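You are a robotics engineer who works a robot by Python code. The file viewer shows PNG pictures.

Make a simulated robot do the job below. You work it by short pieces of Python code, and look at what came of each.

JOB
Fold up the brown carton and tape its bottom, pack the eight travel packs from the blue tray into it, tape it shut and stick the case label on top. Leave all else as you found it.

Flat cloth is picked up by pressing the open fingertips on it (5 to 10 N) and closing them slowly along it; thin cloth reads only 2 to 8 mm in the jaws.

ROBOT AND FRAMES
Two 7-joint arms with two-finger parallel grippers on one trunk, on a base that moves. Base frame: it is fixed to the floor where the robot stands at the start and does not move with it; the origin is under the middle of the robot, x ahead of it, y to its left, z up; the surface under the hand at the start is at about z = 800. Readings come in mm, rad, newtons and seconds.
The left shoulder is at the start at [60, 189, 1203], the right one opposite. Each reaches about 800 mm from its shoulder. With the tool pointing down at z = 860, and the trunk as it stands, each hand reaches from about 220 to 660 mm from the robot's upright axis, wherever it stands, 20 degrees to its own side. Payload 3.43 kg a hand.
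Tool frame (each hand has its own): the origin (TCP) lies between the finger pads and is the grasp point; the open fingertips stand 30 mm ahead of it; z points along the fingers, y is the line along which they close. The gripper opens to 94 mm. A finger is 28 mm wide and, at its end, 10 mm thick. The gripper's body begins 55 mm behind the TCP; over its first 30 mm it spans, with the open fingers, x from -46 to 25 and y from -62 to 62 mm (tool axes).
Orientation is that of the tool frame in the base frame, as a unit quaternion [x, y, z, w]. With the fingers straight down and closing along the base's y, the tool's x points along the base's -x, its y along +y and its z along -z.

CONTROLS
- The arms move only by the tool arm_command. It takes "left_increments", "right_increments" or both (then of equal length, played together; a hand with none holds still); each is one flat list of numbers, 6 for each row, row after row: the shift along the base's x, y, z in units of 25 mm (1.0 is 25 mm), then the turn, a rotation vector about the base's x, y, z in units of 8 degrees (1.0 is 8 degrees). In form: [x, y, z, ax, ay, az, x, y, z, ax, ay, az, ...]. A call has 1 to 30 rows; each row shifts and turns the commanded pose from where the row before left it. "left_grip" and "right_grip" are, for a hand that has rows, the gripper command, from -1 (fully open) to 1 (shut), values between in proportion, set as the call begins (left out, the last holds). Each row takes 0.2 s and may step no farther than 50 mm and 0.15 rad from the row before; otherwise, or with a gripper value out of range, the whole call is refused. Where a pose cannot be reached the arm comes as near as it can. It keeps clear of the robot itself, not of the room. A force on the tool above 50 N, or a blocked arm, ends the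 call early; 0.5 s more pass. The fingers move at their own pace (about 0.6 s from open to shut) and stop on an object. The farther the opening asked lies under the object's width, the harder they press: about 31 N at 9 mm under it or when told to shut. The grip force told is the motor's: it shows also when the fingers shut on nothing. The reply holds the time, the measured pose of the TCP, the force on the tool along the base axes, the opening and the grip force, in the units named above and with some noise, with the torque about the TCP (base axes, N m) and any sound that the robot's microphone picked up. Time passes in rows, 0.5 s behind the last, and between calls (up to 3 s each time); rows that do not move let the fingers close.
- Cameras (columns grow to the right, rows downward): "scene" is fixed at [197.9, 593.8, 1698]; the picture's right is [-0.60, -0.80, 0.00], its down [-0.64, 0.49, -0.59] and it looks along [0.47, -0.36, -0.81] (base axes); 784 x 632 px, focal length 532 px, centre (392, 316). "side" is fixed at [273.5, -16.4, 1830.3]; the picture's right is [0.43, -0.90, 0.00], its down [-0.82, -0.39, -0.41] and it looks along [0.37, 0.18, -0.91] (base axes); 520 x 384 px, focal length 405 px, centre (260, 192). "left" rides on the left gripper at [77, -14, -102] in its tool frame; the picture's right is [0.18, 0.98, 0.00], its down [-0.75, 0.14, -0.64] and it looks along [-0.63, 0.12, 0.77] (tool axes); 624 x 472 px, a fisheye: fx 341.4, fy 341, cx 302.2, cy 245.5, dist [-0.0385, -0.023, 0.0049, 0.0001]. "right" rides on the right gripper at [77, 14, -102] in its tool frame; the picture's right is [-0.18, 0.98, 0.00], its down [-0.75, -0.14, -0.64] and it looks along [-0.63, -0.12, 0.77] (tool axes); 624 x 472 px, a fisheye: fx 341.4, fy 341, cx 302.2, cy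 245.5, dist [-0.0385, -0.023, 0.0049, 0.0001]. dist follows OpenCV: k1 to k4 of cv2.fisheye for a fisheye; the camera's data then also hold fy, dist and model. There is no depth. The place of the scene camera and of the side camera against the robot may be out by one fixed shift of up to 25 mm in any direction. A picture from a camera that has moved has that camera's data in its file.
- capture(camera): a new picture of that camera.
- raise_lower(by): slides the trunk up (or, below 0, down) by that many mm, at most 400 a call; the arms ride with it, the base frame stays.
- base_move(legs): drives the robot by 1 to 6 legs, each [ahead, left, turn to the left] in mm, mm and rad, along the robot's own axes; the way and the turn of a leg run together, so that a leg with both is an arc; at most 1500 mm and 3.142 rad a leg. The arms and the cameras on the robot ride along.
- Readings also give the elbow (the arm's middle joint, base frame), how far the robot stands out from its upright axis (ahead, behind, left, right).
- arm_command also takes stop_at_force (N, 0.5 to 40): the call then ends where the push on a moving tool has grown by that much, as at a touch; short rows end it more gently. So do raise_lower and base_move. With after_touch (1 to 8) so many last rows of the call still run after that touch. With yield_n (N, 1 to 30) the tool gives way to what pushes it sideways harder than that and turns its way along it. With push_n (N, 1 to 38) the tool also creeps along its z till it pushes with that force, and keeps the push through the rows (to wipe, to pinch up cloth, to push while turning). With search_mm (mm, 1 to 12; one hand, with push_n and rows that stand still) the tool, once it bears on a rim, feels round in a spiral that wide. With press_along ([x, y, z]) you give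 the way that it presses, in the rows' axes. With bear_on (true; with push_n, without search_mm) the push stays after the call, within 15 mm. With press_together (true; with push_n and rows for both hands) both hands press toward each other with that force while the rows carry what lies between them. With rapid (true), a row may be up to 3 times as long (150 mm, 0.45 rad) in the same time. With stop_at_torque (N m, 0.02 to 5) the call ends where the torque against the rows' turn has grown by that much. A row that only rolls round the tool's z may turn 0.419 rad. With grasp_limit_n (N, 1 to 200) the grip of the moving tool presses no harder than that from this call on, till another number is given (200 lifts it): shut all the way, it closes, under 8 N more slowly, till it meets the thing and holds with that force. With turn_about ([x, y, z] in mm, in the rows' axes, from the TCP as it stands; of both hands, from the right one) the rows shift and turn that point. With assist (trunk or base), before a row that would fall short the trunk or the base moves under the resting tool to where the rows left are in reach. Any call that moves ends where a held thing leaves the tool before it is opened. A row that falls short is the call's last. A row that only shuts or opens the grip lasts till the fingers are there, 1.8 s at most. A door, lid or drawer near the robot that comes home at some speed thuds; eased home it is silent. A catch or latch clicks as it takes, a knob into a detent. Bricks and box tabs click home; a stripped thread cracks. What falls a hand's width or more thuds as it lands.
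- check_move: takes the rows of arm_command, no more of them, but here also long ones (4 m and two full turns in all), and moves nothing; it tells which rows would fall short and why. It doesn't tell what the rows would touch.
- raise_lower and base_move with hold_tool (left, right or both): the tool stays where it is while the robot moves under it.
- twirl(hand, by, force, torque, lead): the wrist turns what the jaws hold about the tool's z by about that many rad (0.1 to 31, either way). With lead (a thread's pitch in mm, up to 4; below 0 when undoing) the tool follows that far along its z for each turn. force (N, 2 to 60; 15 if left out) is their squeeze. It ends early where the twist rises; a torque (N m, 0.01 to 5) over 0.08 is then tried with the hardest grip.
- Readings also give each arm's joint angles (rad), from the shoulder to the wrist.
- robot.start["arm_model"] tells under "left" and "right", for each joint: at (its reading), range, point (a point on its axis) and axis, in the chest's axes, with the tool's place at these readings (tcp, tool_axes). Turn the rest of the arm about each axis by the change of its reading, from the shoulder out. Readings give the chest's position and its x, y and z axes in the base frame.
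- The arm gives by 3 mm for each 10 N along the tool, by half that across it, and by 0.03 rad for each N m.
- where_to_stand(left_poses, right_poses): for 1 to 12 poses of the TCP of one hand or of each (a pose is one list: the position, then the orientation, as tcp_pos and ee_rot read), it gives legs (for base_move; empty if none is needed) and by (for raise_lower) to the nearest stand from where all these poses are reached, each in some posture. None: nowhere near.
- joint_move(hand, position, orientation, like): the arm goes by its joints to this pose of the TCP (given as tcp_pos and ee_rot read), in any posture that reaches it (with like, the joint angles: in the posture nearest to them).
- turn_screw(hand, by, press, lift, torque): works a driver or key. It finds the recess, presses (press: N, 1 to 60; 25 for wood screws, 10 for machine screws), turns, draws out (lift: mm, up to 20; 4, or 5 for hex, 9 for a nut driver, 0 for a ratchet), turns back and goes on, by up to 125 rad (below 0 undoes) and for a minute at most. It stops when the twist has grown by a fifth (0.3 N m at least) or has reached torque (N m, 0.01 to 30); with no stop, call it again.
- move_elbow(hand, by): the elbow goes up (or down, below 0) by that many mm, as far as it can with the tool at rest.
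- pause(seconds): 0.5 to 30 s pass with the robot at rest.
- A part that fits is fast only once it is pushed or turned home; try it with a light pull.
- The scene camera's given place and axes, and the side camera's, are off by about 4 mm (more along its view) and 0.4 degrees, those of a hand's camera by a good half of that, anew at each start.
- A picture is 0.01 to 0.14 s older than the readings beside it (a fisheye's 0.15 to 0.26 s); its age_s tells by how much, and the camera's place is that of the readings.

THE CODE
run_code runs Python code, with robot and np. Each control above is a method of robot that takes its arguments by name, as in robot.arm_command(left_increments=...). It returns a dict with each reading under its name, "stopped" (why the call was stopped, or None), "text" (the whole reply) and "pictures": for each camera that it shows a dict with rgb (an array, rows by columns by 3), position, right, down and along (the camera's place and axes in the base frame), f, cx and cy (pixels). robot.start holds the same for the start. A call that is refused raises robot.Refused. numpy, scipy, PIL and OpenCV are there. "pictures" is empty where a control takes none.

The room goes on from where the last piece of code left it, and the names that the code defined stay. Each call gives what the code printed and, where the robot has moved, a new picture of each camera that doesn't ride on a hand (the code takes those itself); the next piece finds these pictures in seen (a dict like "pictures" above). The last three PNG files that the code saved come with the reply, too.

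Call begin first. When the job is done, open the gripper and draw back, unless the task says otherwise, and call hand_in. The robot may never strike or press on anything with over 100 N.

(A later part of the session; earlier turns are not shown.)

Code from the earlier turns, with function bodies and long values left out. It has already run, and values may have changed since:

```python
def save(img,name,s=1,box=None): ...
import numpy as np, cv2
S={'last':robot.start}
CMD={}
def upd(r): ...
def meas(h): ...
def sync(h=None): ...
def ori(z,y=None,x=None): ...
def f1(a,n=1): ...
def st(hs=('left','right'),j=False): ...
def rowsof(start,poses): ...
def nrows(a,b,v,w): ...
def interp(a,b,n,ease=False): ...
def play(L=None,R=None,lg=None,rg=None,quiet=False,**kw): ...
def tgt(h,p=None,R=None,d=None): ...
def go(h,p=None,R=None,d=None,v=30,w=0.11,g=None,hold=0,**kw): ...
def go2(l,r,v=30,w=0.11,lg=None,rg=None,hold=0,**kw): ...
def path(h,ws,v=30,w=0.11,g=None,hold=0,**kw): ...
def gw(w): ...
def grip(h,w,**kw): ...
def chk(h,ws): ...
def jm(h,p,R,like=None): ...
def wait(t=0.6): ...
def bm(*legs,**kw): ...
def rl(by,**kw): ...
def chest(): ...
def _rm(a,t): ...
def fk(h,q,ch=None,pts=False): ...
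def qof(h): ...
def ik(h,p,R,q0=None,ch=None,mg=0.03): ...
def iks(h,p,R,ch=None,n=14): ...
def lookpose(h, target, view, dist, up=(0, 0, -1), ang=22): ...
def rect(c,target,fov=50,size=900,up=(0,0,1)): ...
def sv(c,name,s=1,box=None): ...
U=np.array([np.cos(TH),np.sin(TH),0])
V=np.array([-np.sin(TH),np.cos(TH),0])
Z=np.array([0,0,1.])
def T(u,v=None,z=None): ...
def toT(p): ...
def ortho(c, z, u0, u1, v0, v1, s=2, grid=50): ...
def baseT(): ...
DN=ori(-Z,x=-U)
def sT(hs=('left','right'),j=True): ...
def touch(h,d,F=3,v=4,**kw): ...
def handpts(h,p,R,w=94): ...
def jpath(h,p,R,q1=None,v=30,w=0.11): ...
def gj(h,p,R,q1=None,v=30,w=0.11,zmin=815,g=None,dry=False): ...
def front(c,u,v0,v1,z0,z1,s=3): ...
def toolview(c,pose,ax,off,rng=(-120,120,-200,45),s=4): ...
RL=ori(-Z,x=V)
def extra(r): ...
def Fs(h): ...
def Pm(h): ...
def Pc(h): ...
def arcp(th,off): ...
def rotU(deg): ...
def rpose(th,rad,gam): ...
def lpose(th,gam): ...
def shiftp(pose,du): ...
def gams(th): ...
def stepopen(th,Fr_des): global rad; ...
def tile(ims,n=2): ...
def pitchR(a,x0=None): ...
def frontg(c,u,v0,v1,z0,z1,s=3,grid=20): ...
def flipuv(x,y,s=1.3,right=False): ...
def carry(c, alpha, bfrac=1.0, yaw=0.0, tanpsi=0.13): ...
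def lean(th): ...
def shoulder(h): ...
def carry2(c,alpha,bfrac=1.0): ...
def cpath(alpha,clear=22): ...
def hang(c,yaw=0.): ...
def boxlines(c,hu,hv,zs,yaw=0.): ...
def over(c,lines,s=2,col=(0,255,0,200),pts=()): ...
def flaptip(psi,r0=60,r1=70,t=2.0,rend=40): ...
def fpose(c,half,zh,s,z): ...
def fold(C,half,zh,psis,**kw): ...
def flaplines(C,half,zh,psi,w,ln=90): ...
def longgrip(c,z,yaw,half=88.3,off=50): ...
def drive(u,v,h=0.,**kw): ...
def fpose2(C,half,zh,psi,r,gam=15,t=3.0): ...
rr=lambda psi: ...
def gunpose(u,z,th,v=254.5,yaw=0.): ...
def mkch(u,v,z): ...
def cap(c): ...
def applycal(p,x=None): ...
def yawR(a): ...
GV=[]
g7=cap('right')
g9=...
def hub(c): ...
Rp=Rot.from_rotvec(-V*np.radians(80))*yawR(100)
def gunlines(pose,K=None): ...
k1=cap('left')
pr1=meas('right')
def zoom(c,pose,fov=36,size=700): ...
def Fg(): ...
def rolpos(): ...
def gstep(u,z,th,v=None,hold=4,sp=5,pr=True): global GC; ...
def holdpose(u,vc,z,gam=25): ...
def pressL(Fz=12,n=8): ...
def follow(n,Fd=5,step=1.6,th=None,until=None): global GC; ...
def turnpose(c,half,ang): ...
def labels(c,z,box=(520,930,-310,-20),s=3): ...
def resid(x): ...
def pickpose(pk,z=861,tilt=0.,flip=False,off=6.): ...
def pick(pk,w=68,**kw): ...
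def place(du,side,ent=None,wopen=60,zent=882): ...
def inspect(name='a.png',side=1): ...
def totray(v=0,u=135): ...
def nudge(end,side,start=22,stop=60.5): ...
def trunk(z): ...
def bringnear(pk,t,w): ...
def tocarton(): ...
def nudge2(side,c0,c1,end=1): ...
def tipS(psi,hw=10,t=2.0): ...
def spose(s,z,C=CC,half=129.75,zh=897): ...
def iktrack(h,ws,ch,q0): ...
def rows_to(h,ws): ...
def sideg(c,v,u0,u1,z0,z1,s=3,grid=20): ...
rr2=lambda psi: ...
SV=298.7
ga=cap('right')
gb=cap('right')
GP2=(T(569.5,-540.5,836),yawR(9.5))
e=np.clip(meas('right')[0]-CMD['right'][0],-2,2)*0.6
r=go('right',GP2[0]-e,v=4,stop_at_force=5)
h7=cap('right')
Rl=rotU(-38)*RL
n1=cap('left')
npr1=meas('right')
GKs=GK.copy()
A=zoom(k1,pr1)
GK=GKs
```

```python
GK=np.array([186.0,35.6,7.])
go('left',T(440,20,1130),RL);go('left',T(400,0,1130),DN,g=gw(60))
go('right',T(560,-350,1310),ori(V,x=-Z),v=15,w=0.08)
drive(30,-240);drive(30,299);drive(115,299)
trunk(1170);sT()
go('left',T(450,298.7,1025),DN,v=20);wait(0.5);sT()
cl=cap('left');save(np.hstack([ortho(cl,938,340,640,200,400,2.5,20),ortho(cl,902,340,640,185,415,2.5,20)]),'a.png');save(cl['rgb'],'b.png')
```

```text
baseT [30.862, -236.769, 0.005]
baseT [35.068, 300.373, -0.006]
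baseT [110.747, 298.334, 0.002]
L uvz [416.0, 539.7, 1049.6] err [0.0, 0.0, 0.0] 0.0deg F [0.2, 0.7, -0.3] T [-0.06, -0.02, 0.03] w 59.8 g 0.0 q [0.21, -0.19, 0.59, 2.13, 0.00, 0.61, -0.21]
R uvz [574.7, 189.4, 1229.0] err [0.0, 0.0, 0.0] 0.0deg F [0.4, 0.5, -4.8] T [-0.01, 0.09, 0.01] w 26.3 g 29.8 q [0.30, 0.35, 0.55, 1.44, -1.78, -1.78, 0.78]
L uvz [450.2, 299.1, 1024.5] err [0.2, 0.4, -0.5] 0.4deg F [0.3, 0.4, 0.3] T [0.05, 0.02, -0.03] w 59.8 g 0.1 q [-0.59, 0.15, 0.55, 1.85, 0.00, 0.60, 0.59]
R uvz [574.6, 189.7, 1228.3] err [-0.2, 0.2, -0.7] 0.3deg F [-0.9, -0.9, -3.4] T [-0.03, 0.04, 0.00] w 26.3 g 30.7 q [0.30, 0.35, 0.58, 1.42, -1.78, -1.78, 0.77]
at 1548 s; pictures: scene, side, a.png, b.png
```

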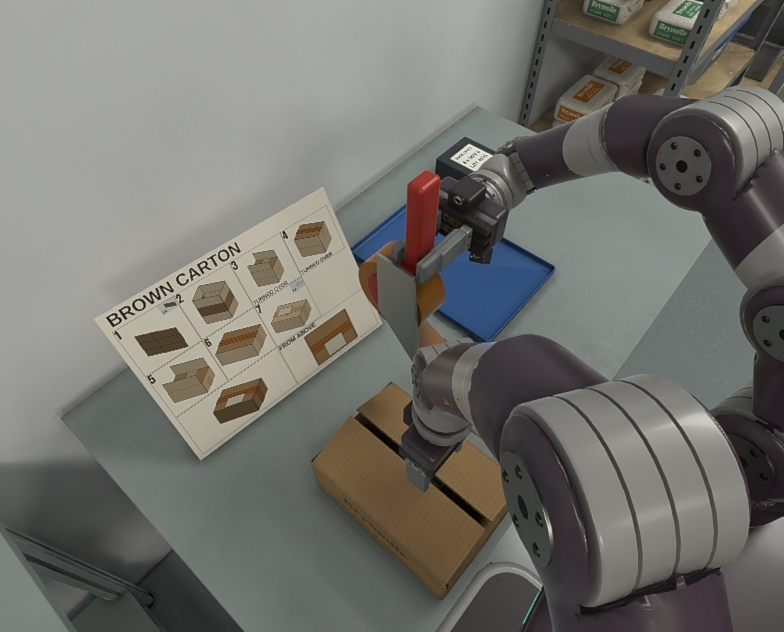

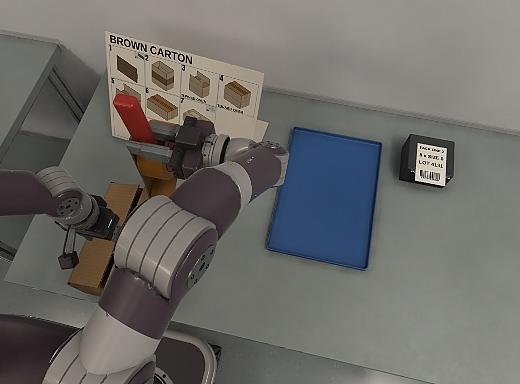

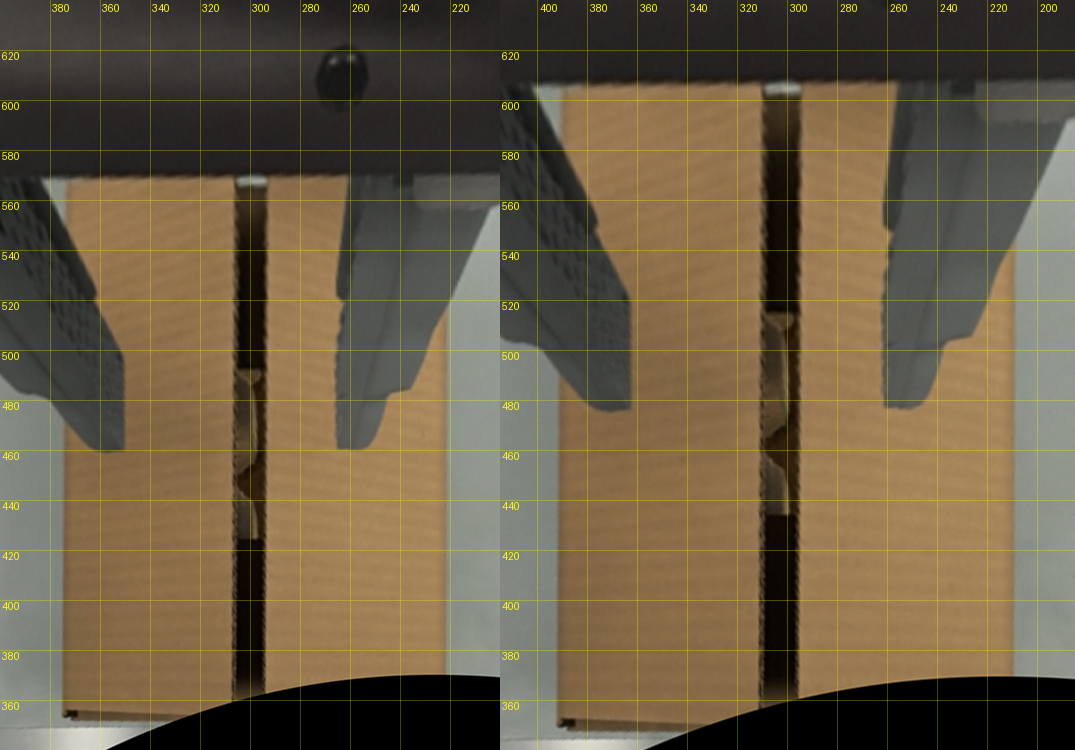

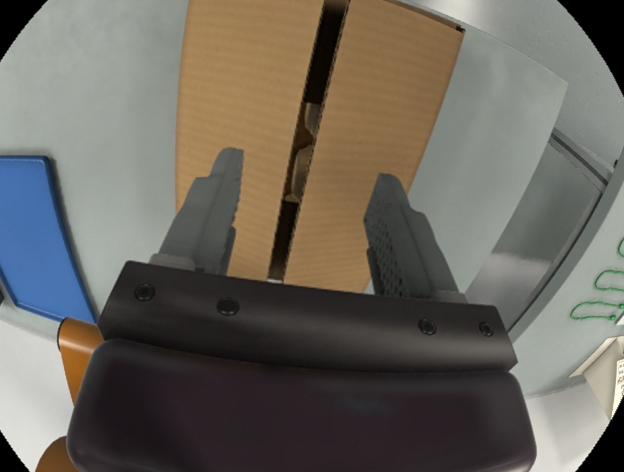

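```python
go('left',T(440,299,975),DN,v=15)
for z in [961,951,941,936,933,931,929.5,928,927,926]:
    go('left',T(440,299,z),v=4,hold=3);print(z,f1(Pm('left')),f1(Fs('left')))
    if Fs('left')[2]>17: break
cl=cap('left');save(ortho(cl,903,340,540,185,415,3,20),'a.png')
SV=299.0
W=[gunpose(600,1000,-10,SV),gunpose(636,950,-22,SV),gunpose(636,853,-26,SV),gunpose(620,853,-26,SV)]
r=chk('right',W)
if 'every row' in r['text']:
    path('right',W[:2],v=12,w=0.06,hold=2)
    path('right',[gunpose(636,900,-26,SV)],v=10,w=0.06,hold=2);sT()
```

```text
961 [440.1, 300.8, 961.7] [-0.3, 0.3, 0.5]
951 [438.9, 300.0, 952.0] [-0.9, -0.8, 2.4]
941 [440.0, 300.5, 942.8] [0.7, 0.7, 4.2]
936 [440.5, 299.6, 938.0] [-0.9, -0.2, 4.7]
933 [440.7, 300.2, 935.9] [0.7, 1.5, 5.6]
931 [439.7, 300.2, 935.3] [-0.5, -0.7, 7.4]
929.5 [439.7, 300.2, 934.9] [-2.1, -0.7, 12.6]
928 [439.7, 300.2, 934.8] [-1.2, -0.5, 17.0]
927 [439.7, 300.2, 934.8] [-1.5, -0.2, 18.2]
right hand would fall short: row 3 (row 3: the arm is stretched; short by 13.0 mm and 0.017 rad; another posture of the arm reaches the last pose; with assist the robot looks for a place from which the rows are in reach)
at 1559 s; pictures: scene, side, a.png
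```

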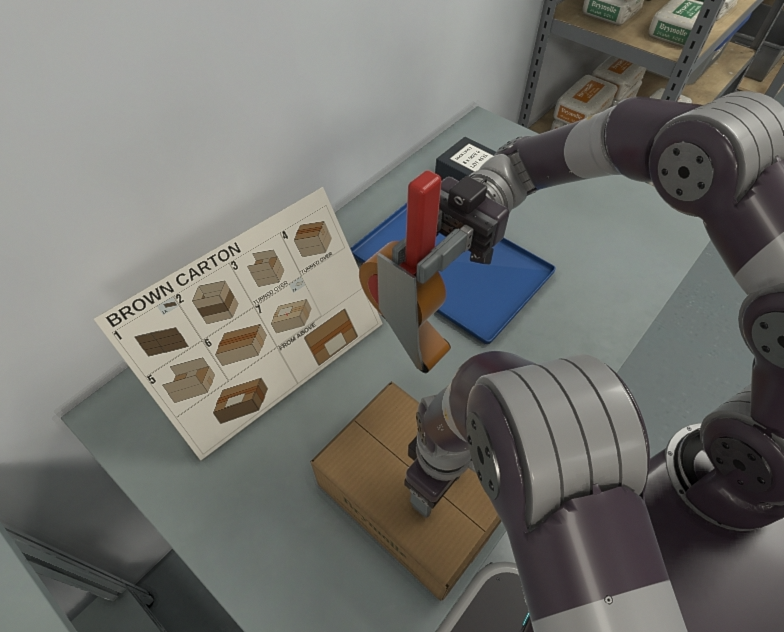

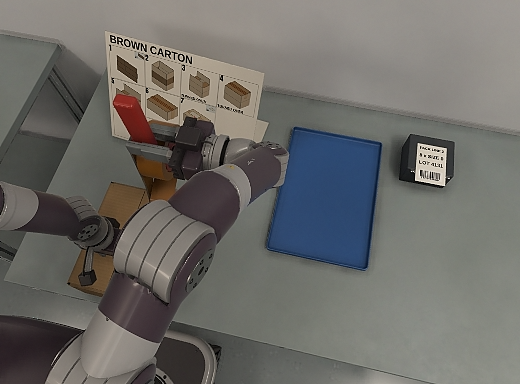

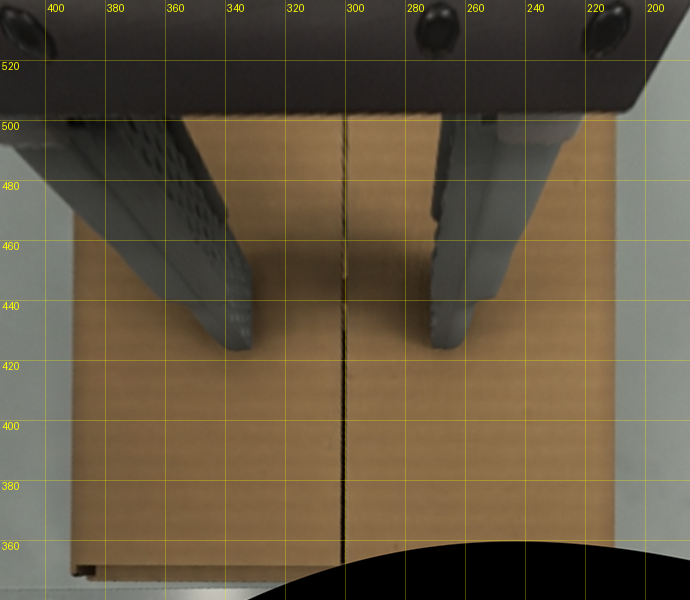

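```python
go('left',T(440,299,965),v=5);go('left',T(430,299,1020),v=15)
trunk(1145);drive(127,299)
go('left',T(440,299,975),DN,v=15)
for z in [955,941,933,930,928,927,926,925]:
    go('left',T(440,299,z),v=4,hold=3);print(z,f1(Pm('left')),f1(Fs('left')))
    if Fs('left')[2]>17: break
print(chest()[0][2])
W=[gunpose(600,1000,-10,SV),gunpose(635,950,-22,SV),gunpose(635,853,-26,SV),gunpose(620,853,-26,SV)]
r=chk('right',W)
if 'every row' in r['text']:
    path('right',W[:2],v=12,w=0.06,hold=2)
    path('right',[gunpose(635,900,-26,SV)],v=10,w=0.06,hold=2);sT()
```

```text
baseT [125.318, 299.481, -0.004]
955 [439.5, 299.1, 954.0] [1.0, -0.2, 1.7]
941 [440.0, 299.1, 942.4] [1.2, 0.8, 4.6]
933 [440.1, 301.0, 935.6] [2.1, 1.1, 6.1]
930 [438.2, 299.0, 933.7] [0.5, -0.6, 10.0]
928 [438.2, 299.0, 933.6] [-1.3, -0.2, 20.6]
1144.6
every row is in reach
L uvz [438.2, 299.0, 933.6] err [-1.8, -0.0, 5.6] 0.2deg F [-1.7, -1.1, 18.0] T [0.12, 0.05, 0.03] w 59.3 g 0.1 q [-0.64, 0.21, 0.67, 1.87, 0.00, 0.39, 0.65]
R uvz [748.4, 291.3, 1052.3] err [-0.2, -0.7, 0.7] 0.5deg F [-0.2, -1.0, -4.6] T [-0.05, -0.07, -0.02] w 26.3 g 30.1 q [0.04, 1.28, 0.20, 0.67, -1.59, -1.60, 1.45]
at 1580 s; pictures: scene, side
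```

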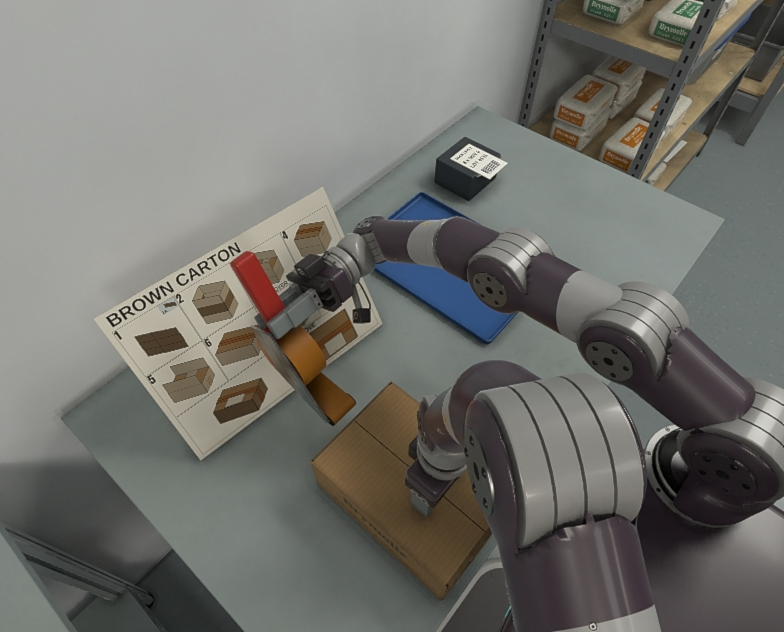

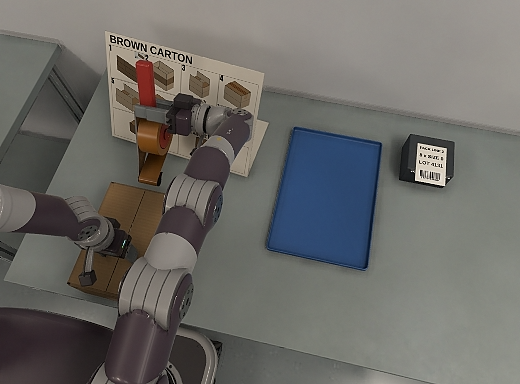

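```python
for z in(885,870,855):
    gstep(634,z,-26,sp=6,hold=3)
    if np.linalg.norm(Fg())>2.5: break
else:
    for u in np.arange(630,612,-1.3):
        gstep(u,855,-26)
        if Fg()[0]>3.8: break
print(hub(cap('right')))
cr=cap('right');save(cr['rgb'],'a.png')
```

```text
cmd [634.0, 885.0, -26.0] roller [634.9, 298.1, 885.8] F [-0.0, -0.1, 1.4] T [-0.04, -0.05, 0.00] w 26.3 | L [-1.6, -0.4, 18.4]
cmd [634.0, 870.0, -26.0] roller [634.6, 298.5, 870.1] F [0.7, 0.1, 0.6] T [-0.06, -0.04, 0.00] w 26.3 | L [-1.9, -1.3, 19.5]
cmd [634.0, 855.0, -26.0] roller [633.0, 299.3, 855.9] F [-0.6, 0.5, 0.7] T [-0.03, -0.05, 0.00] w 26.3 | L [-1.7, -2.3, 18.6]
cmd [630.0, 855.0, -26.0] roller [630.7, 299.4, 854.9] F [0.7, 0.6, 0.7] T [-0.03, -0.06, -0.03] w 26.3 | L [-1.5, -1.4, 19.2]
cmd [628.7, 855.0, -26.0] roller [629.9, 300.2, 853.9] F [0.2, -0.2, 0.1] T [-0.01, -0.07, 0.00] w 26.3 | L [-2.2, -1.7, 18.4]
cmd [627.4, 855.0, -26.0] roller [627.2, 300.1, 855.6] F [-0.5, 0.6, 0.1] T [-0.06, -0.03, 0.05] w 26.3 | L [-1.4, -1.1, 19.4]
cmd [626.1, 855.0, -26.0] roller [627.0, 298.6, 854.3] F [0.4, 0.4, 0.6] T [-0.06, -0.06, 0.01] w 26.3 | L [-1.7, -1.2, 19.3]
cmd [624.8, 855.0, -26.0] roller [626.3, 298.4, 854.9] F [1.8, 0.1, 0.2] T [-0.03, 0.01, -0.01] w 26.3 | L [-1.7, -1.8, 18.6]
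cmd [623.5, 855.0, -26.0] roller [624.1, 299.7, 854.2] F [0.4, 0.5, 0.4] T [-0.03, -0.09, -0.01] w 26.3 | L [-1.4, -1.0, 18.6]
cmd [622.2, 855.0, -26.0] roller [622.9, 298.1, 855.0] F [-0.7, -0.3, 0.8] T [0.02, -0.06, 0.00] w 26.3 | L [-0.9, -0.8, 18.4]
cmd [620.9, 855.0, -26.0] roller [622.5, 298.3, 855.0] F [2.0, 0.4, -0.1] T [-0.03, -0.26, -0.04] w 26.3 | L [-1.9, -0.5, 18.3]
cmd [619.6, 855.0, -26.0] roller [622.6, 299.7, 854.4] F [2.5, -0.2, 1.0] T [-0.04, -0.46, -0.04] w 26.3 | L [-2.0, -1.6, 18.4]
cmd [618.3, 855.0, -26.0] roller [621.9, 299.4, 854.2] F [4.0, -0.3, 0.3] T [-0.02, -0.54, -0.02] w 26.3 | L [-1.8, -1.9, 18.6]
((155.2849578857422, 84.1857681274414), (160.618408203125, 249.3002471923828))
at 1595 s; pictures: scene, side, a.png
```

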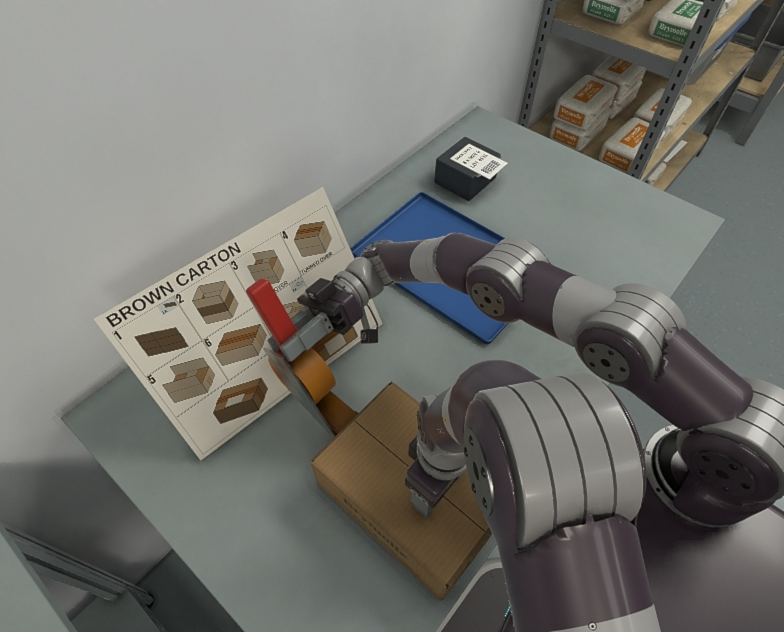

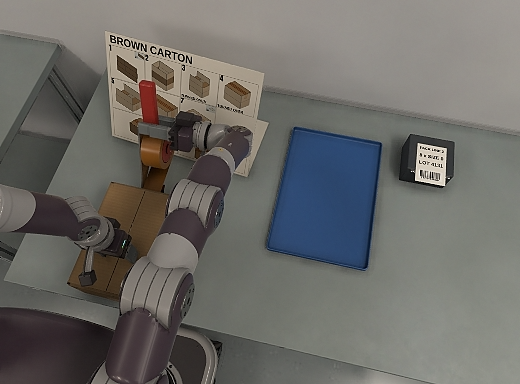

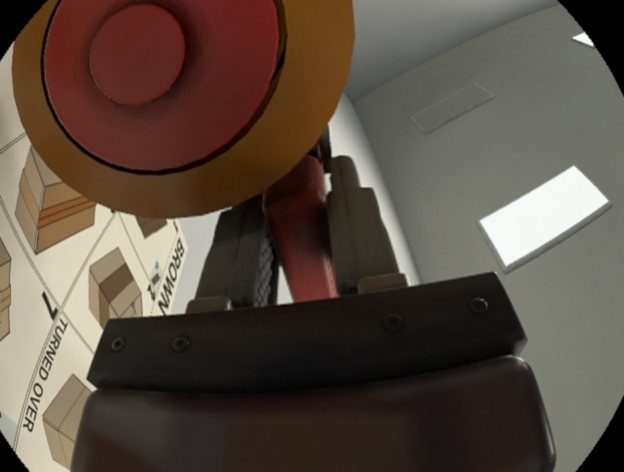

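```python
uc=617.6
for z in [855,857,861,866,871,876,881,886,891,895]:
    r=gstep(uc,z,-26)
    F=Fg();uc+=np.clip((F[0]-4.8)*0.45,-1.2,1.5)
    if abs(toT(S['last']['right_torque'])[1])>1.4: break
print(r['text'][-300:])
```

```text
>> heard: rip
cmd [617.6, 855.0, -26.0] roller [622.0, 299.4, 854.0] F [3.4, 0.3, -0.6] T [0.00, -0.59, -0.06] w 26.3 | L [-2.1, -0.7, 18.8]
cmd [617.0, 857.0, -26.0] roller [621.3, 300.2, 855.3] F [2.9, -0.2, -0.3] T [-0.05, -0.69, -0.03] w 26.3 | L [-2.1, -0.9, 18.2]
cmd [616.1, 861.0, -26.0] roller [620.7, 298.5, 859.3] F [4.5, -0.1, -0.4] T [0.00, -0.75, -0.07] w 26.3 | L [-2.4, -2.4, 18.7]
cmd [616.0, 866.0, -26.0] roller [622.0, 299.8, 863.4] F [4.8, -0.0, 0.5] T [-0.03, -0.83, -0.08] w 26.3 | L [-2.6, -1.3, 18.4]
  >> heard: rip
cmd [616.0, 871.0, -26.0] roller [621.2, 300.3, 869.8] F [4.5, 0.5, -0.3] T [-0.09, -0.76, -0.05] w 26.3 | L [-2.2, -0.1, 18.4]
cmd [615.9, 876.0, -26.0] roller [620.4, 299.4, 873.0] F [3.4, 0.3, 1.0] T [-0.03, -0.74, -0.08] w 26.3 | L [-2.4, -1.1, 19.2]
cmd [615.2, 881.0, -26.0] roller [620.7, 298.7, 880.7] F [4.6, -0.4, 1.1] T [-0.02, -0.76, -0.07] w 26.3 | L [-2.6, -1.1, 18.8]
cmd [615.2, 886.0, -26.0] roller [619.1, 300.1, 884.3] F [5.4, 0.2, 0.4] T [0.00, -0.89, -0.07] w 26.3 | L [-2.1, -0.6, 19.5]
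  >> heard: rip
cmd [615.4, 891.0, -26.0] roller [619.9, 300.3, 888.9] F [3.8, -0.1, 0.3] T [-0.04, -0.81, -0.07] w 26.3 | L [-1.5, -0.9, 19.4]
cmd [614.9, 895.0, -26.0] roller [619.9, 299.0, 894.3] F [5.5, 0.2, 0.5] T [-0.05, -0.91, -0.06] w 26.3 | L [-2.5, -1.3, 17.6]
urn about the tool's z of: [1.571, -4.538]
trunk travel left (down, up): [-717.0, 273.0]
robot x, y, heading: [59.2, 319.2, 0.209]
stands out: [656.0, 248.0, 280.0, 258.0]
chest position: [63.4, 319.9, 1144.6]
chest axes: [[0.9779, 0.2089, -0.0018], [-0.2089, 0.9779, 0.0007], [0.0019, -0.0003, 1.0]]
at 1607 s; pictures: scene, side
```

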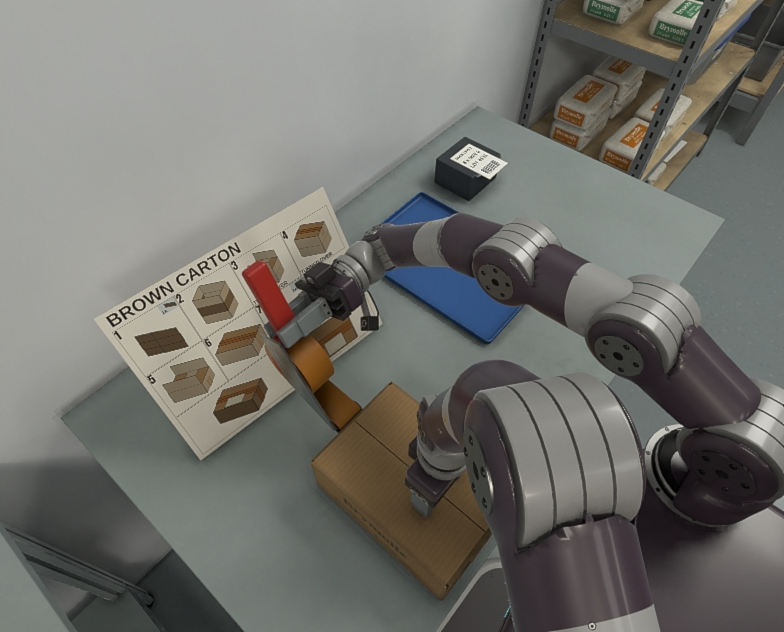

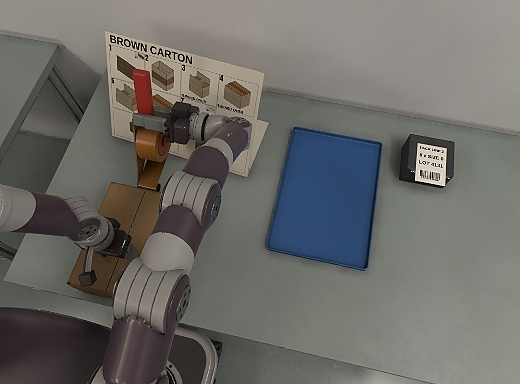

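```python
follow.n=np.array([1.,0.])
for i in range(24):
    al=np.degrees(np.arctan2(follow.n[1],follow.n[0]))
    th=min(GC[2]+1.0,max(GC[2],np.interp(al,[0,90],[-26,-16])))
    follow(1,Fd=np.interp(al,[0,90],[5,8]),step=2.0,th=th)
    if rolpos()[0]<600 or np.linalg.norm(Fg())>14 or abs(toT(S['last']['right_torque'])[1])>1.4: break
```

```text
cmd [614.9, 897.0, -26.0] roller [619.9, 298.6, 895.3] F [5.2, -0.8, 0.1] T [-0.09, -0.94, -0.06] w 26.3 | L [-2.0, -1.0, 19.0]
cmd [614.8, 899.0, -25.4] roller [620.2, 299.3, 897.4] F [5.2, 0.2, -0.2] T [-0.02, -0.88, -0.14] w 26.3 | L [-1.6, -1.0, 19.4]
cmd [614.9, 901.0, -25.4] roller [620.0, 299.1, 899.9] F [5.0, -1.2, 0.5] T [-0.05, -0.80, -0.05] w 26.3 | L [-2.3, -1.7, 18.3]
cmd [614.7, 903.0, -25.4] roller [618.2, 299.7, 900.3] F [5.7, -0.0, 0.7] T [-0.11, -0.90, -0.04] w 26.3 | L [-2.5, -0.2, 18.6]
cmd [614.6, 905.0, -25.4] roller [619.0, 300.1, 903.1] F [5.7, -0.8, 0.7] T [-0.02, -0.69, -0.05] w 26.3 | L [-2.5, -0.6, 18.4]
  >> heard: rip
cmd [614.5, 907.0, -25.2] roller [615.8, 300.0, 907.6] F [4.3, 0.1, 3.2] T [0.00, -0.33, -0.05] w 26.3 | L [-2.2, -0.6, 18.9]
cmd [613.3, 908.6, -25.2] roller [613.7, 299.8, 910.9] F [3.3, 0.0, 4.5] T [0.01, -0.13, -0.06] w 26.3 | L [-1.8, -2.3, 18.6]
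cmd [611.6, 909.7, -24.2] roller [612.2, 298.2, 911.6] F [2.9, -0.4, 3.4] T [0.01, -0.18, -0.03] w 26.3 | L [-1.7, -1.4, 18.1]
cmd [609.8, 910.6, -23.2] roller [612.1, 301.1, 911.2] F [4.7, -0.4, 3.9] T [0.03, -0.31, -0.09] w 26.3 | L [-1.9, -1.7, 17.5]
cmd [608.4, 912.1, -22.2] roller [609.0, 300.1, 913.1] F [2.8, -0.2, 4.4] T [0.03, -0.02, -0.05] w 26.3 | L [-1.4, -0.8, 18.5]
cmd [606.6, 913.0, -21.6] roller [607.7, 299.2, 914.4] F [3.4, 0.4, 4.8] T [0.06, -0.24, -0.10] w 26.3 | L [-2.2, -1.1, 18.8]
cmd [604.9, 914.0, -20.6] roller [602.9, 299.5, 916.8] F [-0.3, 0.4, 3.6] T [-0.01, 0.26, 0.01] w 26.3 | L [-0.9, -1.0, 18.4]
cmd [602.9, 913.1, -19.9] roller [599.8, 299.4, 916.3] F [-0.0, 0.3, 3.5] T [0.01, 0.30, 0.01] w 26.3 | L [-2.1, -1.4, 17.6]
at 1622 s; pictures: scene, side
```

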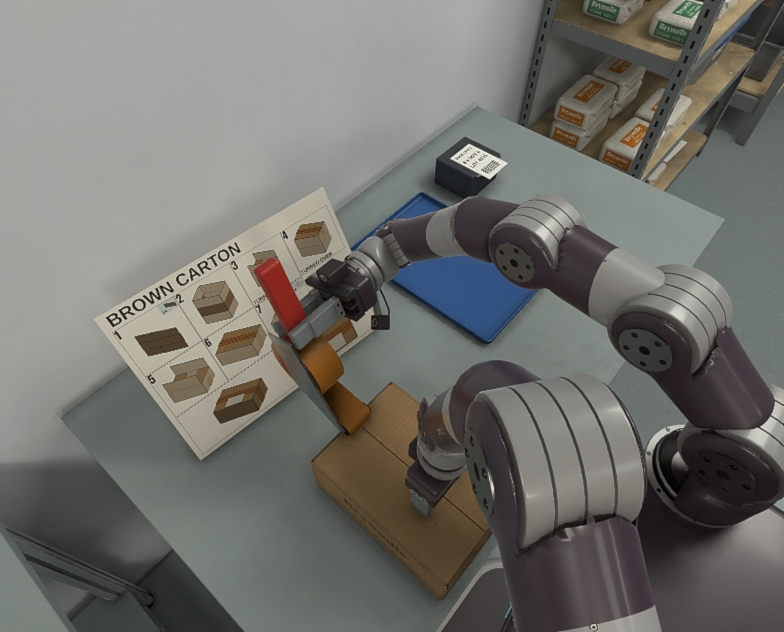

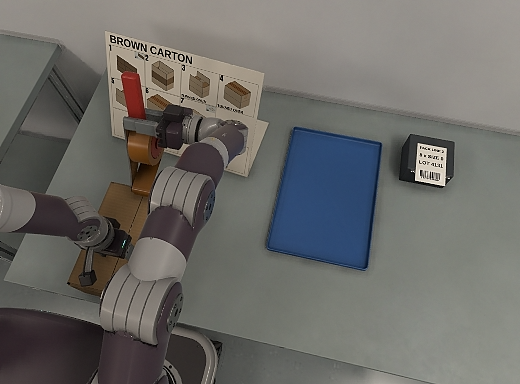

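```python
zc=911.0
for u,th in [(603.5,-19),(603,-17),(601,-15),(596,-14),(587,-14),(577,-14),(567,-14),(557,-14),(546,-14),(535,-14)]:
    gstep(u,zc,th)
    F=Fg();zc+=np.clip((F[2]-10)*0.25,-1.5,1.2)
    if abs(toT(S['last']['right_torque'])[1])>1.45: break
a=cap('scene');b=cap('side');save(np.hstack([cv2.resize(a['rgb'][340:520,290:470],(720,720),interpolation=cv2.INTER_CUBIC),cv2.resize(b['rgb'][150:270,80:200],(720,720),interpolation=cv2.INTER_CUBIC)]),'a.png')
```

```text
cmd [603.5, 911.0, -19.0] roller [599.0, 298.4, 914.6] F [0.9, -0.7, 6.9] T [0.02, 0.52, -0.01] w 26.3 | L [-1.0, -0.9, 18.1]
cmd [603.0, 910.2, -17.0] roller [599.3, 299.2, 915.1] F [0.9, 0.6, 8.1] T [0.07, 0.58, -0.05] w 26.3 | L [-0.7, -1.9, 18.5]
cmd [601.0, 909.8, -15.0] roller [597.6, 299.4, 914.5] F [1.1, 0.4, 8.4] T [0.04, 0.58, 0.00] w 26.3 | L [-0.4, -0.3, 17.8]
cmd [596.0, 909.4, -14.0] roller [590.8, 299.6, 913.7] F [1.1, -0.1, 9.8] T [-0.01, 0.70, 0.02] w 26.3 | L [0.1, -0.6, 17.6]
  >> heard: rip
cmd [587.0, 909.3, -14.0] roller [582.8, 301.1, 913.4] F [0.9, 0.0, 9.3] T [0.02, 0.59, -0.01] w 26.3 | L [-0.2, -0.3, 17.3]
cmd [577.0, 909.1, -14.0] roller [573.8, 300.6, 914.0] F [1.8, -0.2, 11.1] T [0.01, 0.72, -0.02] w 26.3 | L [-1.3, -0.8, 17.0]
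  >> heard: rip
cmd [567.0, 909.4, -14.0] roller [563.5, 300.2, 913.1] F [1.3, 0.3, 11.2] T [0.01, 0.70, -0.05] w 26.3 | L [-0.5, -1.6, 18.0]
cmd [557.0, 909.7, -14.0] roller [553.0, 300.0, 913.3] F [1.0, -0.4, 9.1] T [-0.00, 0.51, 0.01] w 26.3 | L [-0.5, 0.0, 17.6]
  >> heard: rip
cmd [546.0, 909.5, -14.0] roller [542.3, 300.7, 914.3] F [0.3, -0.1, 10.3] T [-0.02, 0.61, 0.00] w 26.3 | L [-0.7, -0.5, 17.2]
cmd [535.0, 909.6, -14.0] roller [532.4, 300.1, 914.4] F [1.3, -0.4, 8.6] T [0.05, 0.56, -0.03] w 26.3 | L [-1.1, -0.4, 16.4]
at 1636 s; pictures: scene, side, a.png
```

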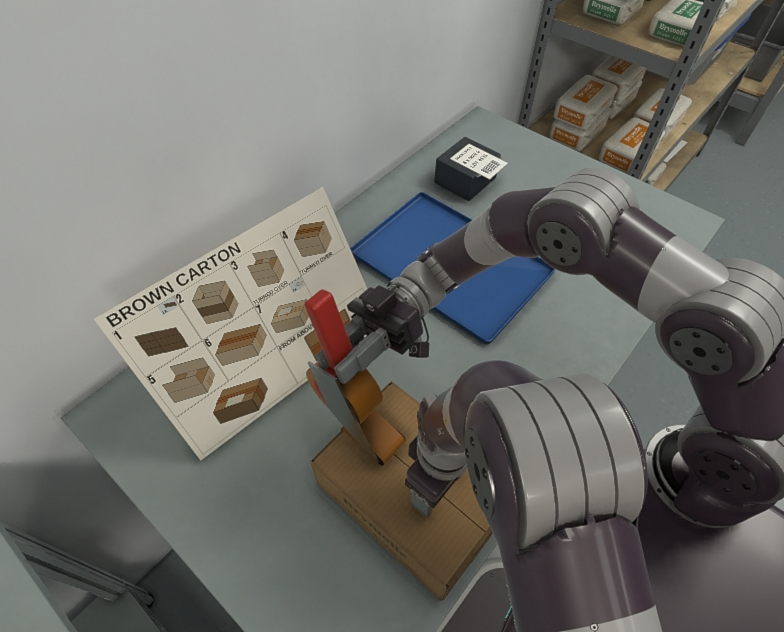

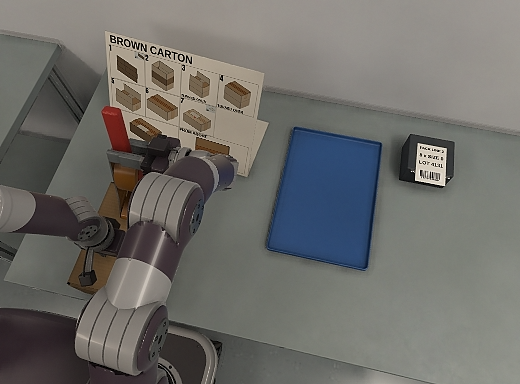

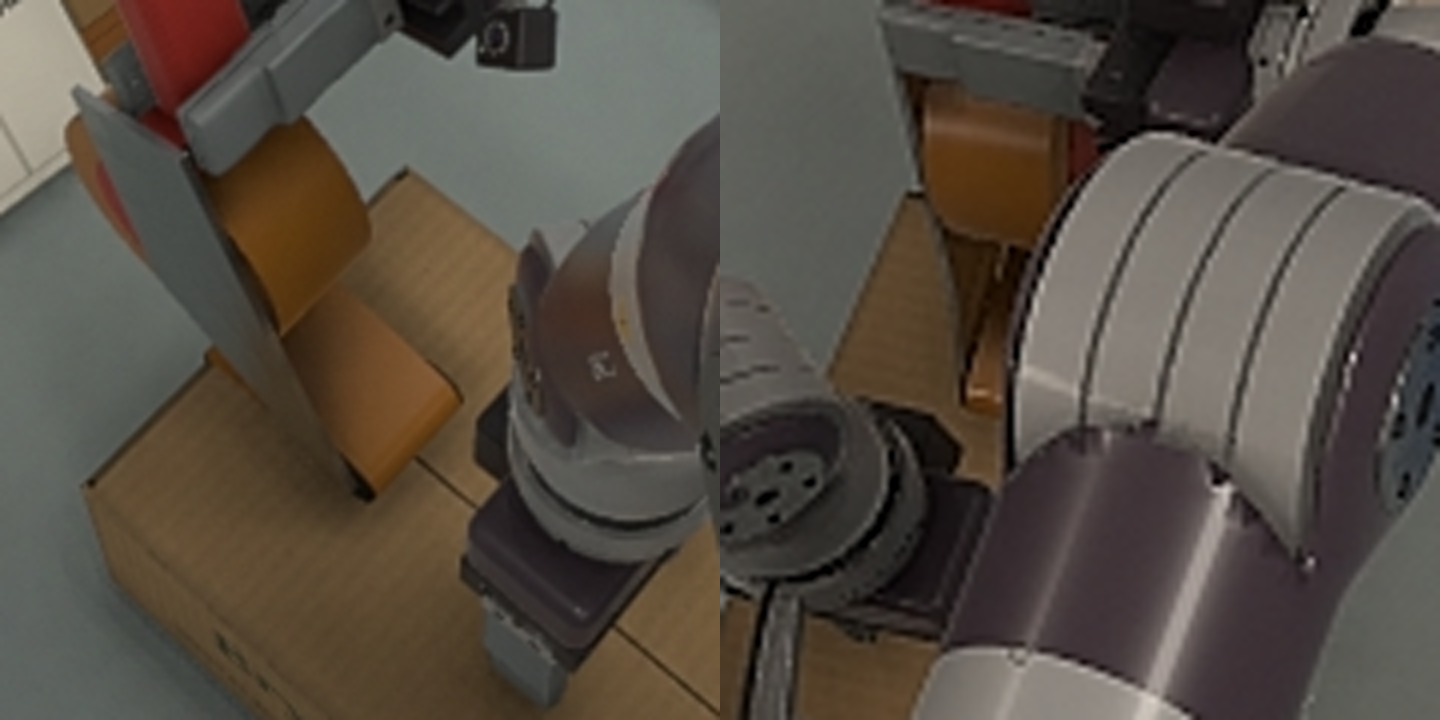

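```python
SV=298.5
gstep(535,zc-0.8,-14)
go('left',d=Z*10,v=2,hold=3);print(f1(Fs('left')),f1(Fg()))
go('left',d=Z*25,v=8,hold=3);print(f1(Fs('left')),f1(Fg()))
go('left',T(415,395,985),DN,v=15)
p,R=holdpose(425,365,930);go('left',p+V*15,R,v=15,g=gw(70));go('left',p,R,v=10,hold=3);sT()
cl=cap('left');save(cl['rgb'],'l.png',1.6);save(ortho(cl,903.5,340,640,200,410,3,20),'a.png')
```

```text
cmd [535.0, 908.4, -14.0] roller [530.6, 299.9, 912.2] F [1.4, -0.2, 12.2] T [0.03, 0.71, -0.05] w 26.3 | L [0.1, -1.1, 17.6]
[-1.2, -0.2, -0.3] [1.9, 0.3, 11.8]
[0.4, -0.5, 0.5] [1.3, 0.9, 12.1]
L uvz [423.0, 367.3, 963.4] err [-2.0, 2.3, 0.3] 0.2deg F [0.2, -0.0, 0.1] T [-0.01, 0.02, 0.01] w 70.3 g 0.1 q [-0.15, -0.15, 0.98, 1.98, 1.05, 0.50, -2.40]
R uvz [614.1, 293.2, 1082.8] err [-0.4, 1.7, 2.5] 1.3deg F [0.5, 0.1, 5.8] T [0.05, 0.78, 0.00] w 26.8 g 31.6 q [0.05, 0.61, 0.68, 1.29, -1.61, -1.60, 0.82]
at 1647 s; pictures: scene, side, l.png, a.png
```

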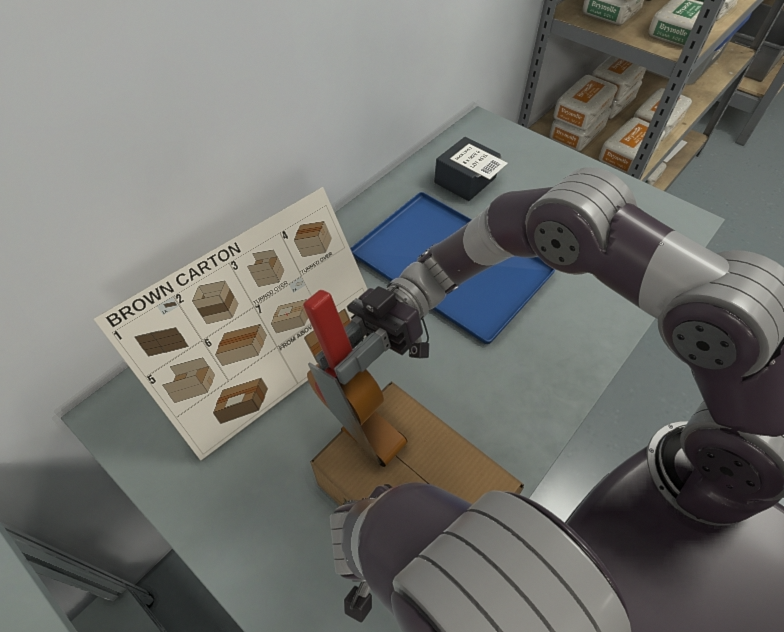

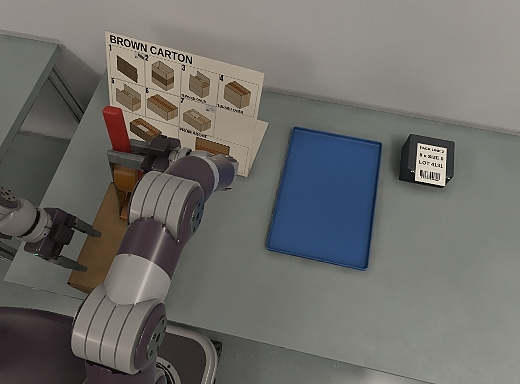

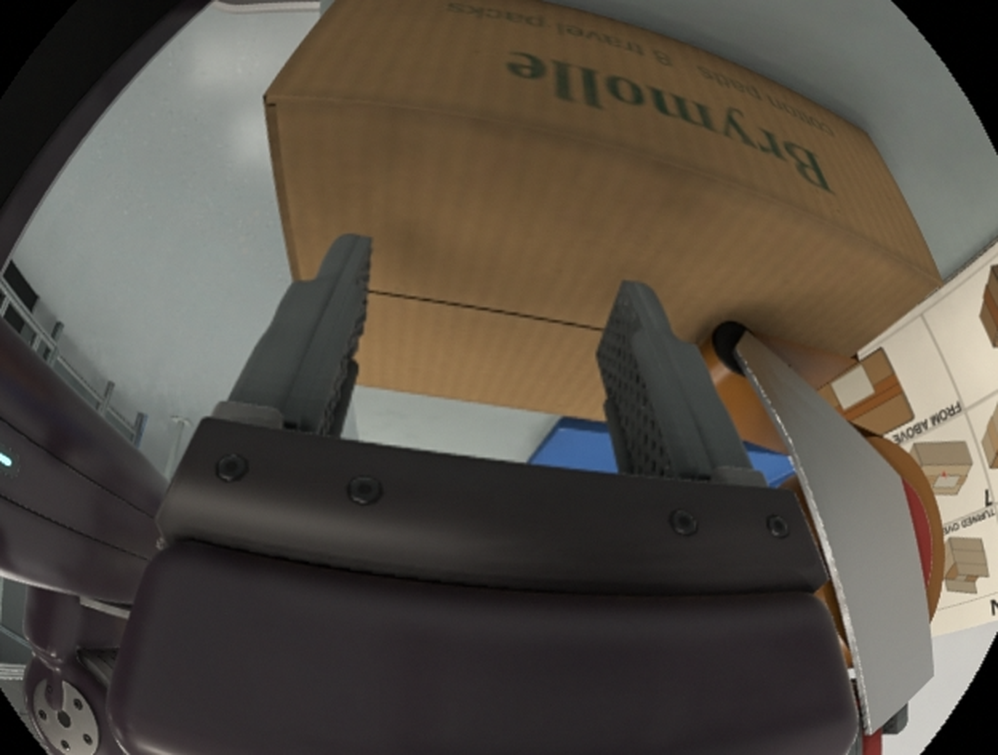

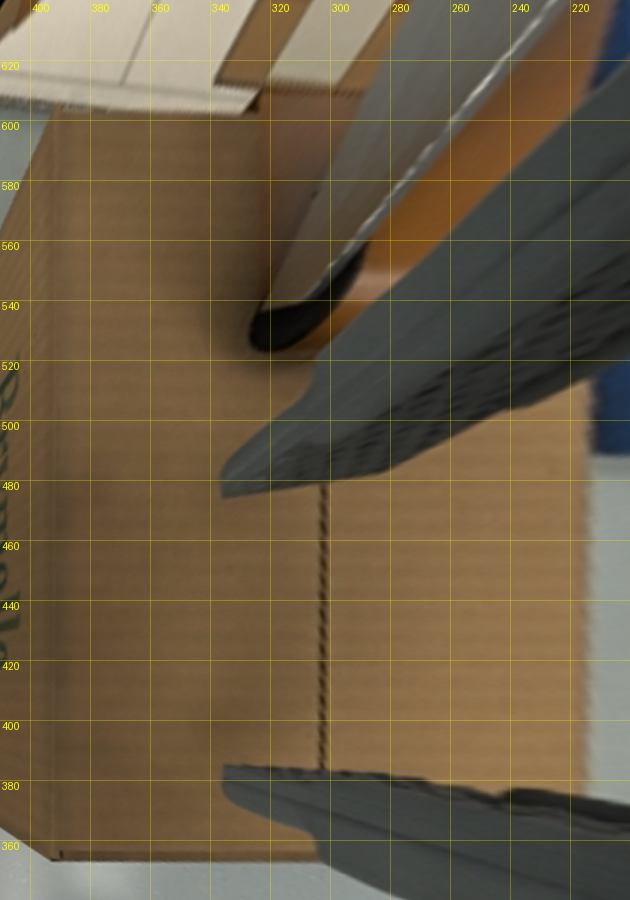

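```python
SV=299.3
for z in [912,906,903,901.5,900.3,899.3,898.3]:
    go('left',*holdpose(425,365,z),v=4,hold=3);print(z,f1(Fs('left')),f1(Fg()))
    if Fs('left')[2]>11: break
for u in [525,511,496,481,466,451,436]:
    gstep(u,zc,-14,sp=6)
    F=Fg();zc+=np.clip((F[2]-10)*0.2,-1.2,1.2)
    if abs(toT(S['last']['right_torque'])[1])>1.5: break
cl=cap('left');save(cl['rgb'],'l.png',1.6)
```

```text
912 [-0.7, 0.1, 0.3] [-0.4, -0.9, 10.8]
906 [1.0, -0.4, 0.4] [0.6, 0.2, 10.5]
903 [0.6, -0.5, 2.9] [0.4, -0.1, 10.5]
901.5 [-0.5, 1.4, 7.8] [1.6, 0.3, 11.6]
900.3 [-1.1, 0.7, 11.6] [1.1, -0.0, 11.0]
  >> heard: rip
cmd [525.0, 909.2, -14.0] roller [522.5, 300.5, 913.0] F [0.8, 0.0, 9.2] T [0.01, 0.55, 0.01] w 26.8 | L [-0.9, 2.0, 12.1]
cmd [511.0, 909.0, -14.0] roller [507.0, 300.3, 912.9] F [1.4, 0.2, 10.4] T [0.04, 0.69, -0.04] w 26.8 | L [-1.4, 1.5, 11.8]
  >> heard: rip
cmd [496.0, 909.1, -14.0] roller [492.1, 301.5, 912.6] F [1.0, 0.1, 11.7] T [-0.02, 0.70, -0.01] w 26.8 | L [-1.2, 2.0, 12.0]
  >> heard: rip
cmd [481.0, 909.5, -14.0] roller [477.7, 300.9, 912.2] F [1.5, 0.3, 8.3] T [0.01, 0.52, -0.01] w 26.8 | L [-2.1, 2.0, 11.2]
cmd [466.0, 909.1, -14.0] roller [462.3, 300.8, 911.1] F [0.4, 0.4, 7.8] T [0.01, 0.53, 0.03] w 26.8 | L [-1.7, 0.9, 11.0]
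  >> heard: rip
cmd [451.0, 908.7, -14.0] roller [445.7, 300.6, 911.9] F [1.7, 0.4, 11.4] T [0.03, 0.75, -0.01] w 26.8 | L [-0.7, 1.8, 11.4]
  >> heard: rip
cmd [436.0, 909.0, -14.0] roller [431.6, 299.5, 913.5] F [0.2, 0.7, 11.9] T [0.01, 0.71, -0.03] w 26.8 | L [-1.0, 2.0, 11.7]
at 1663 s; pictures: scene, side, l.png
```

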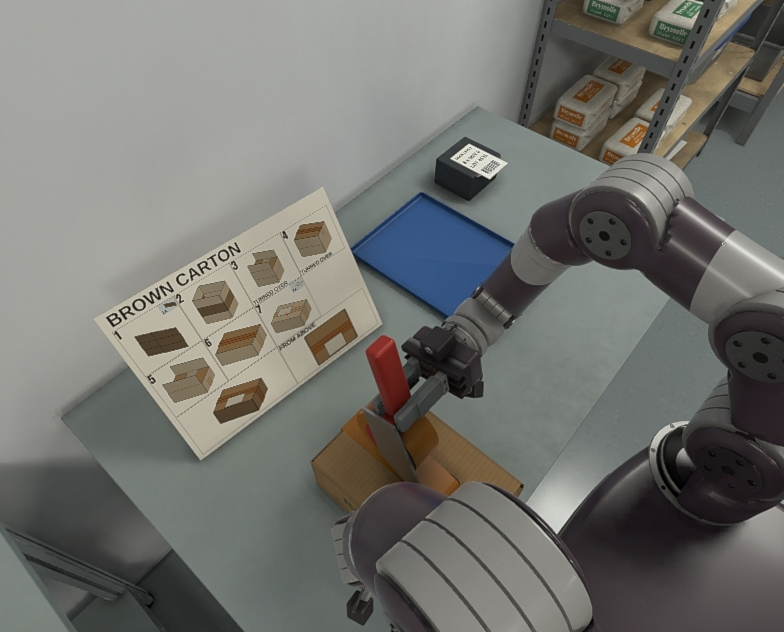

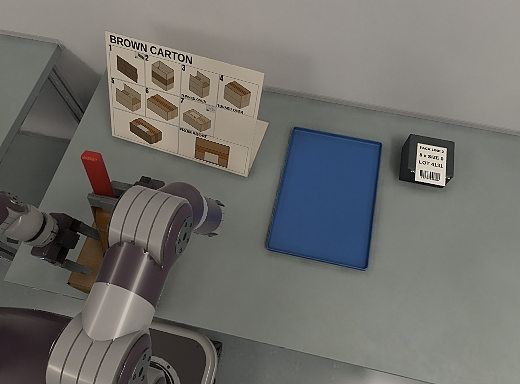

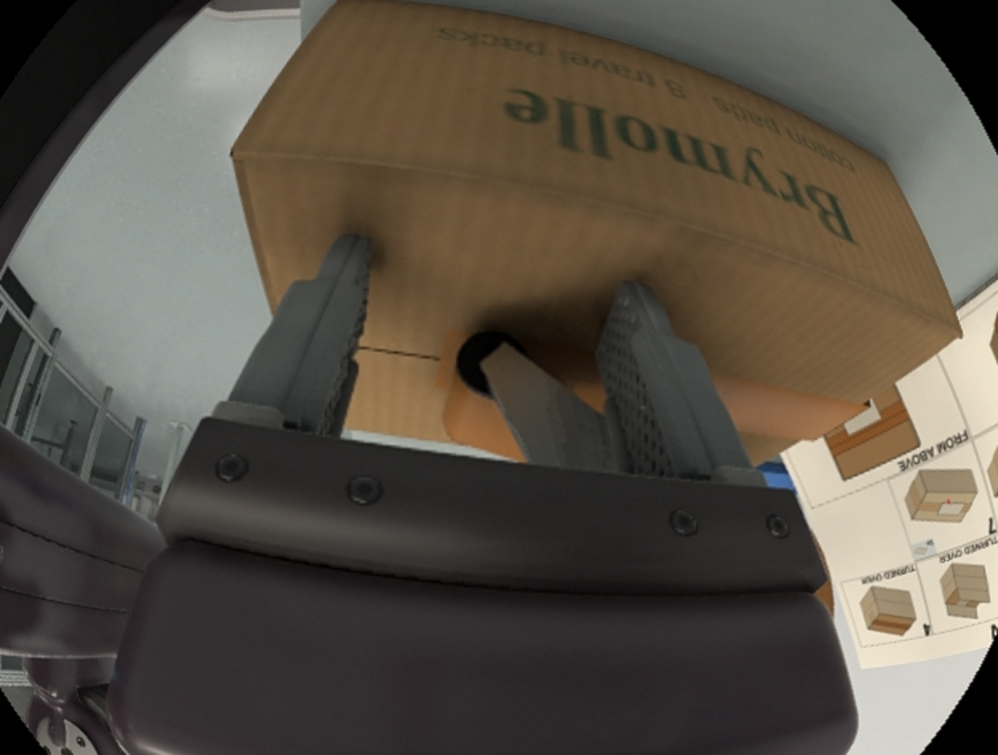

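```python
drive(-20,baseT()[1],baseT()[2],hold_tool='both');wait(0.8);sync();print(f1(rolpos()),f1(Fg()));sT()
pressL()
u0=rolpos()[0]
zc=909.5
for u,th in [(min(u0+3,436),-14),(425,-14),(410,-13),(395,-12),(380,-11),(368,-10)]:
    gstep(u,zc,th,sp=6)
    F=Fg();zc+=np.clip((F[2]-10)*0.2,-1.2,1.2)
    if abs(toT(S['last']['right_torque'])[1])>1.5: break
cl=cap('left');save(cl['rgb'],'l.png',1.6)
```

```text
baseT [-19.036, 298.566, 0.000]
[429.4, 300.9, 914.1] [0.1, 1.2, 3.2]
L uvz [425.2, 366.6, 937.2] err [0.0, 0.0, 0.0] 0.0deg F [-0.8, -0.8, 2.0] T [-0.01, -0.04, -0.02] w 69.9 g 0.1 q [-0.09, 0.38, 0.76, 1.50, 0.80, 0.63, -2.17]
R uvz [514.9, 293.8, 1083.1] err [0.0, 0.0, 0.0] 0.0deg F [0.1, 1.2, -1.1] T [0.01, 0.33, 0.02] w 26.2 g 31.0 q [0.05, 0.78, 0.57, 1.12, -1.61, -1.60, 0.95]
L [425.1, 366.7, 937.0] [-1.1, -1.2, 12.6]
cmd [432.2, 909.5, -14.0] roller [428.7, 299.5, 913.2] F [1.1, 0.2, 11.2] T [0.09, 0.81, -0.05] w 26.1 | L [-1.1, -1.3, 12.8]
cmd [425.0, 909.7, -14.0] roller [424.7, 297.8, 912.2] F [0.3, -0.6, 12.8] T [0.04, 0.80, -0.04] w 26.1 | L [-1.2, -1.6, 11.9]
  >> heard: rip
cmd [410.0, 910.3, -13.0] roller [410.3, 298.3, 912.1] F [1.8, -0.6, 12.1] T [0.03, 0.73, -0.01] w 26.1 | L [-1.5, -0.9, 12.2]
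cmd [395.0, 910.7, -12.0] roller [393.0, 299.1, 914.4] F [1.4, -0.5, 11.0] T [-0.05, 0.63, 0.02] w 26.1 | L [-0.2, -0.2, 12.8]
  >> heard: rip
cmd [380.0, 910.9, -11.0] roller [379.8, 297.5, 914.2] F [1.8, 0.2, 11.2] T [0.07, 0.67, -0.05] w 26.1 | L [-1.9, -0.8, 12.8]
  >> heard: rip
cmd [368.0, 911.2, -10.0] roller [366.1, 298.6, 913.3] F [1.5, 0.3, 9.1] T [0.01, 0.54, -0.03] w 26.1 | L [-0.6, -0.7, 12.1]
at 1678 s; pictures: scene, side, l.png
```

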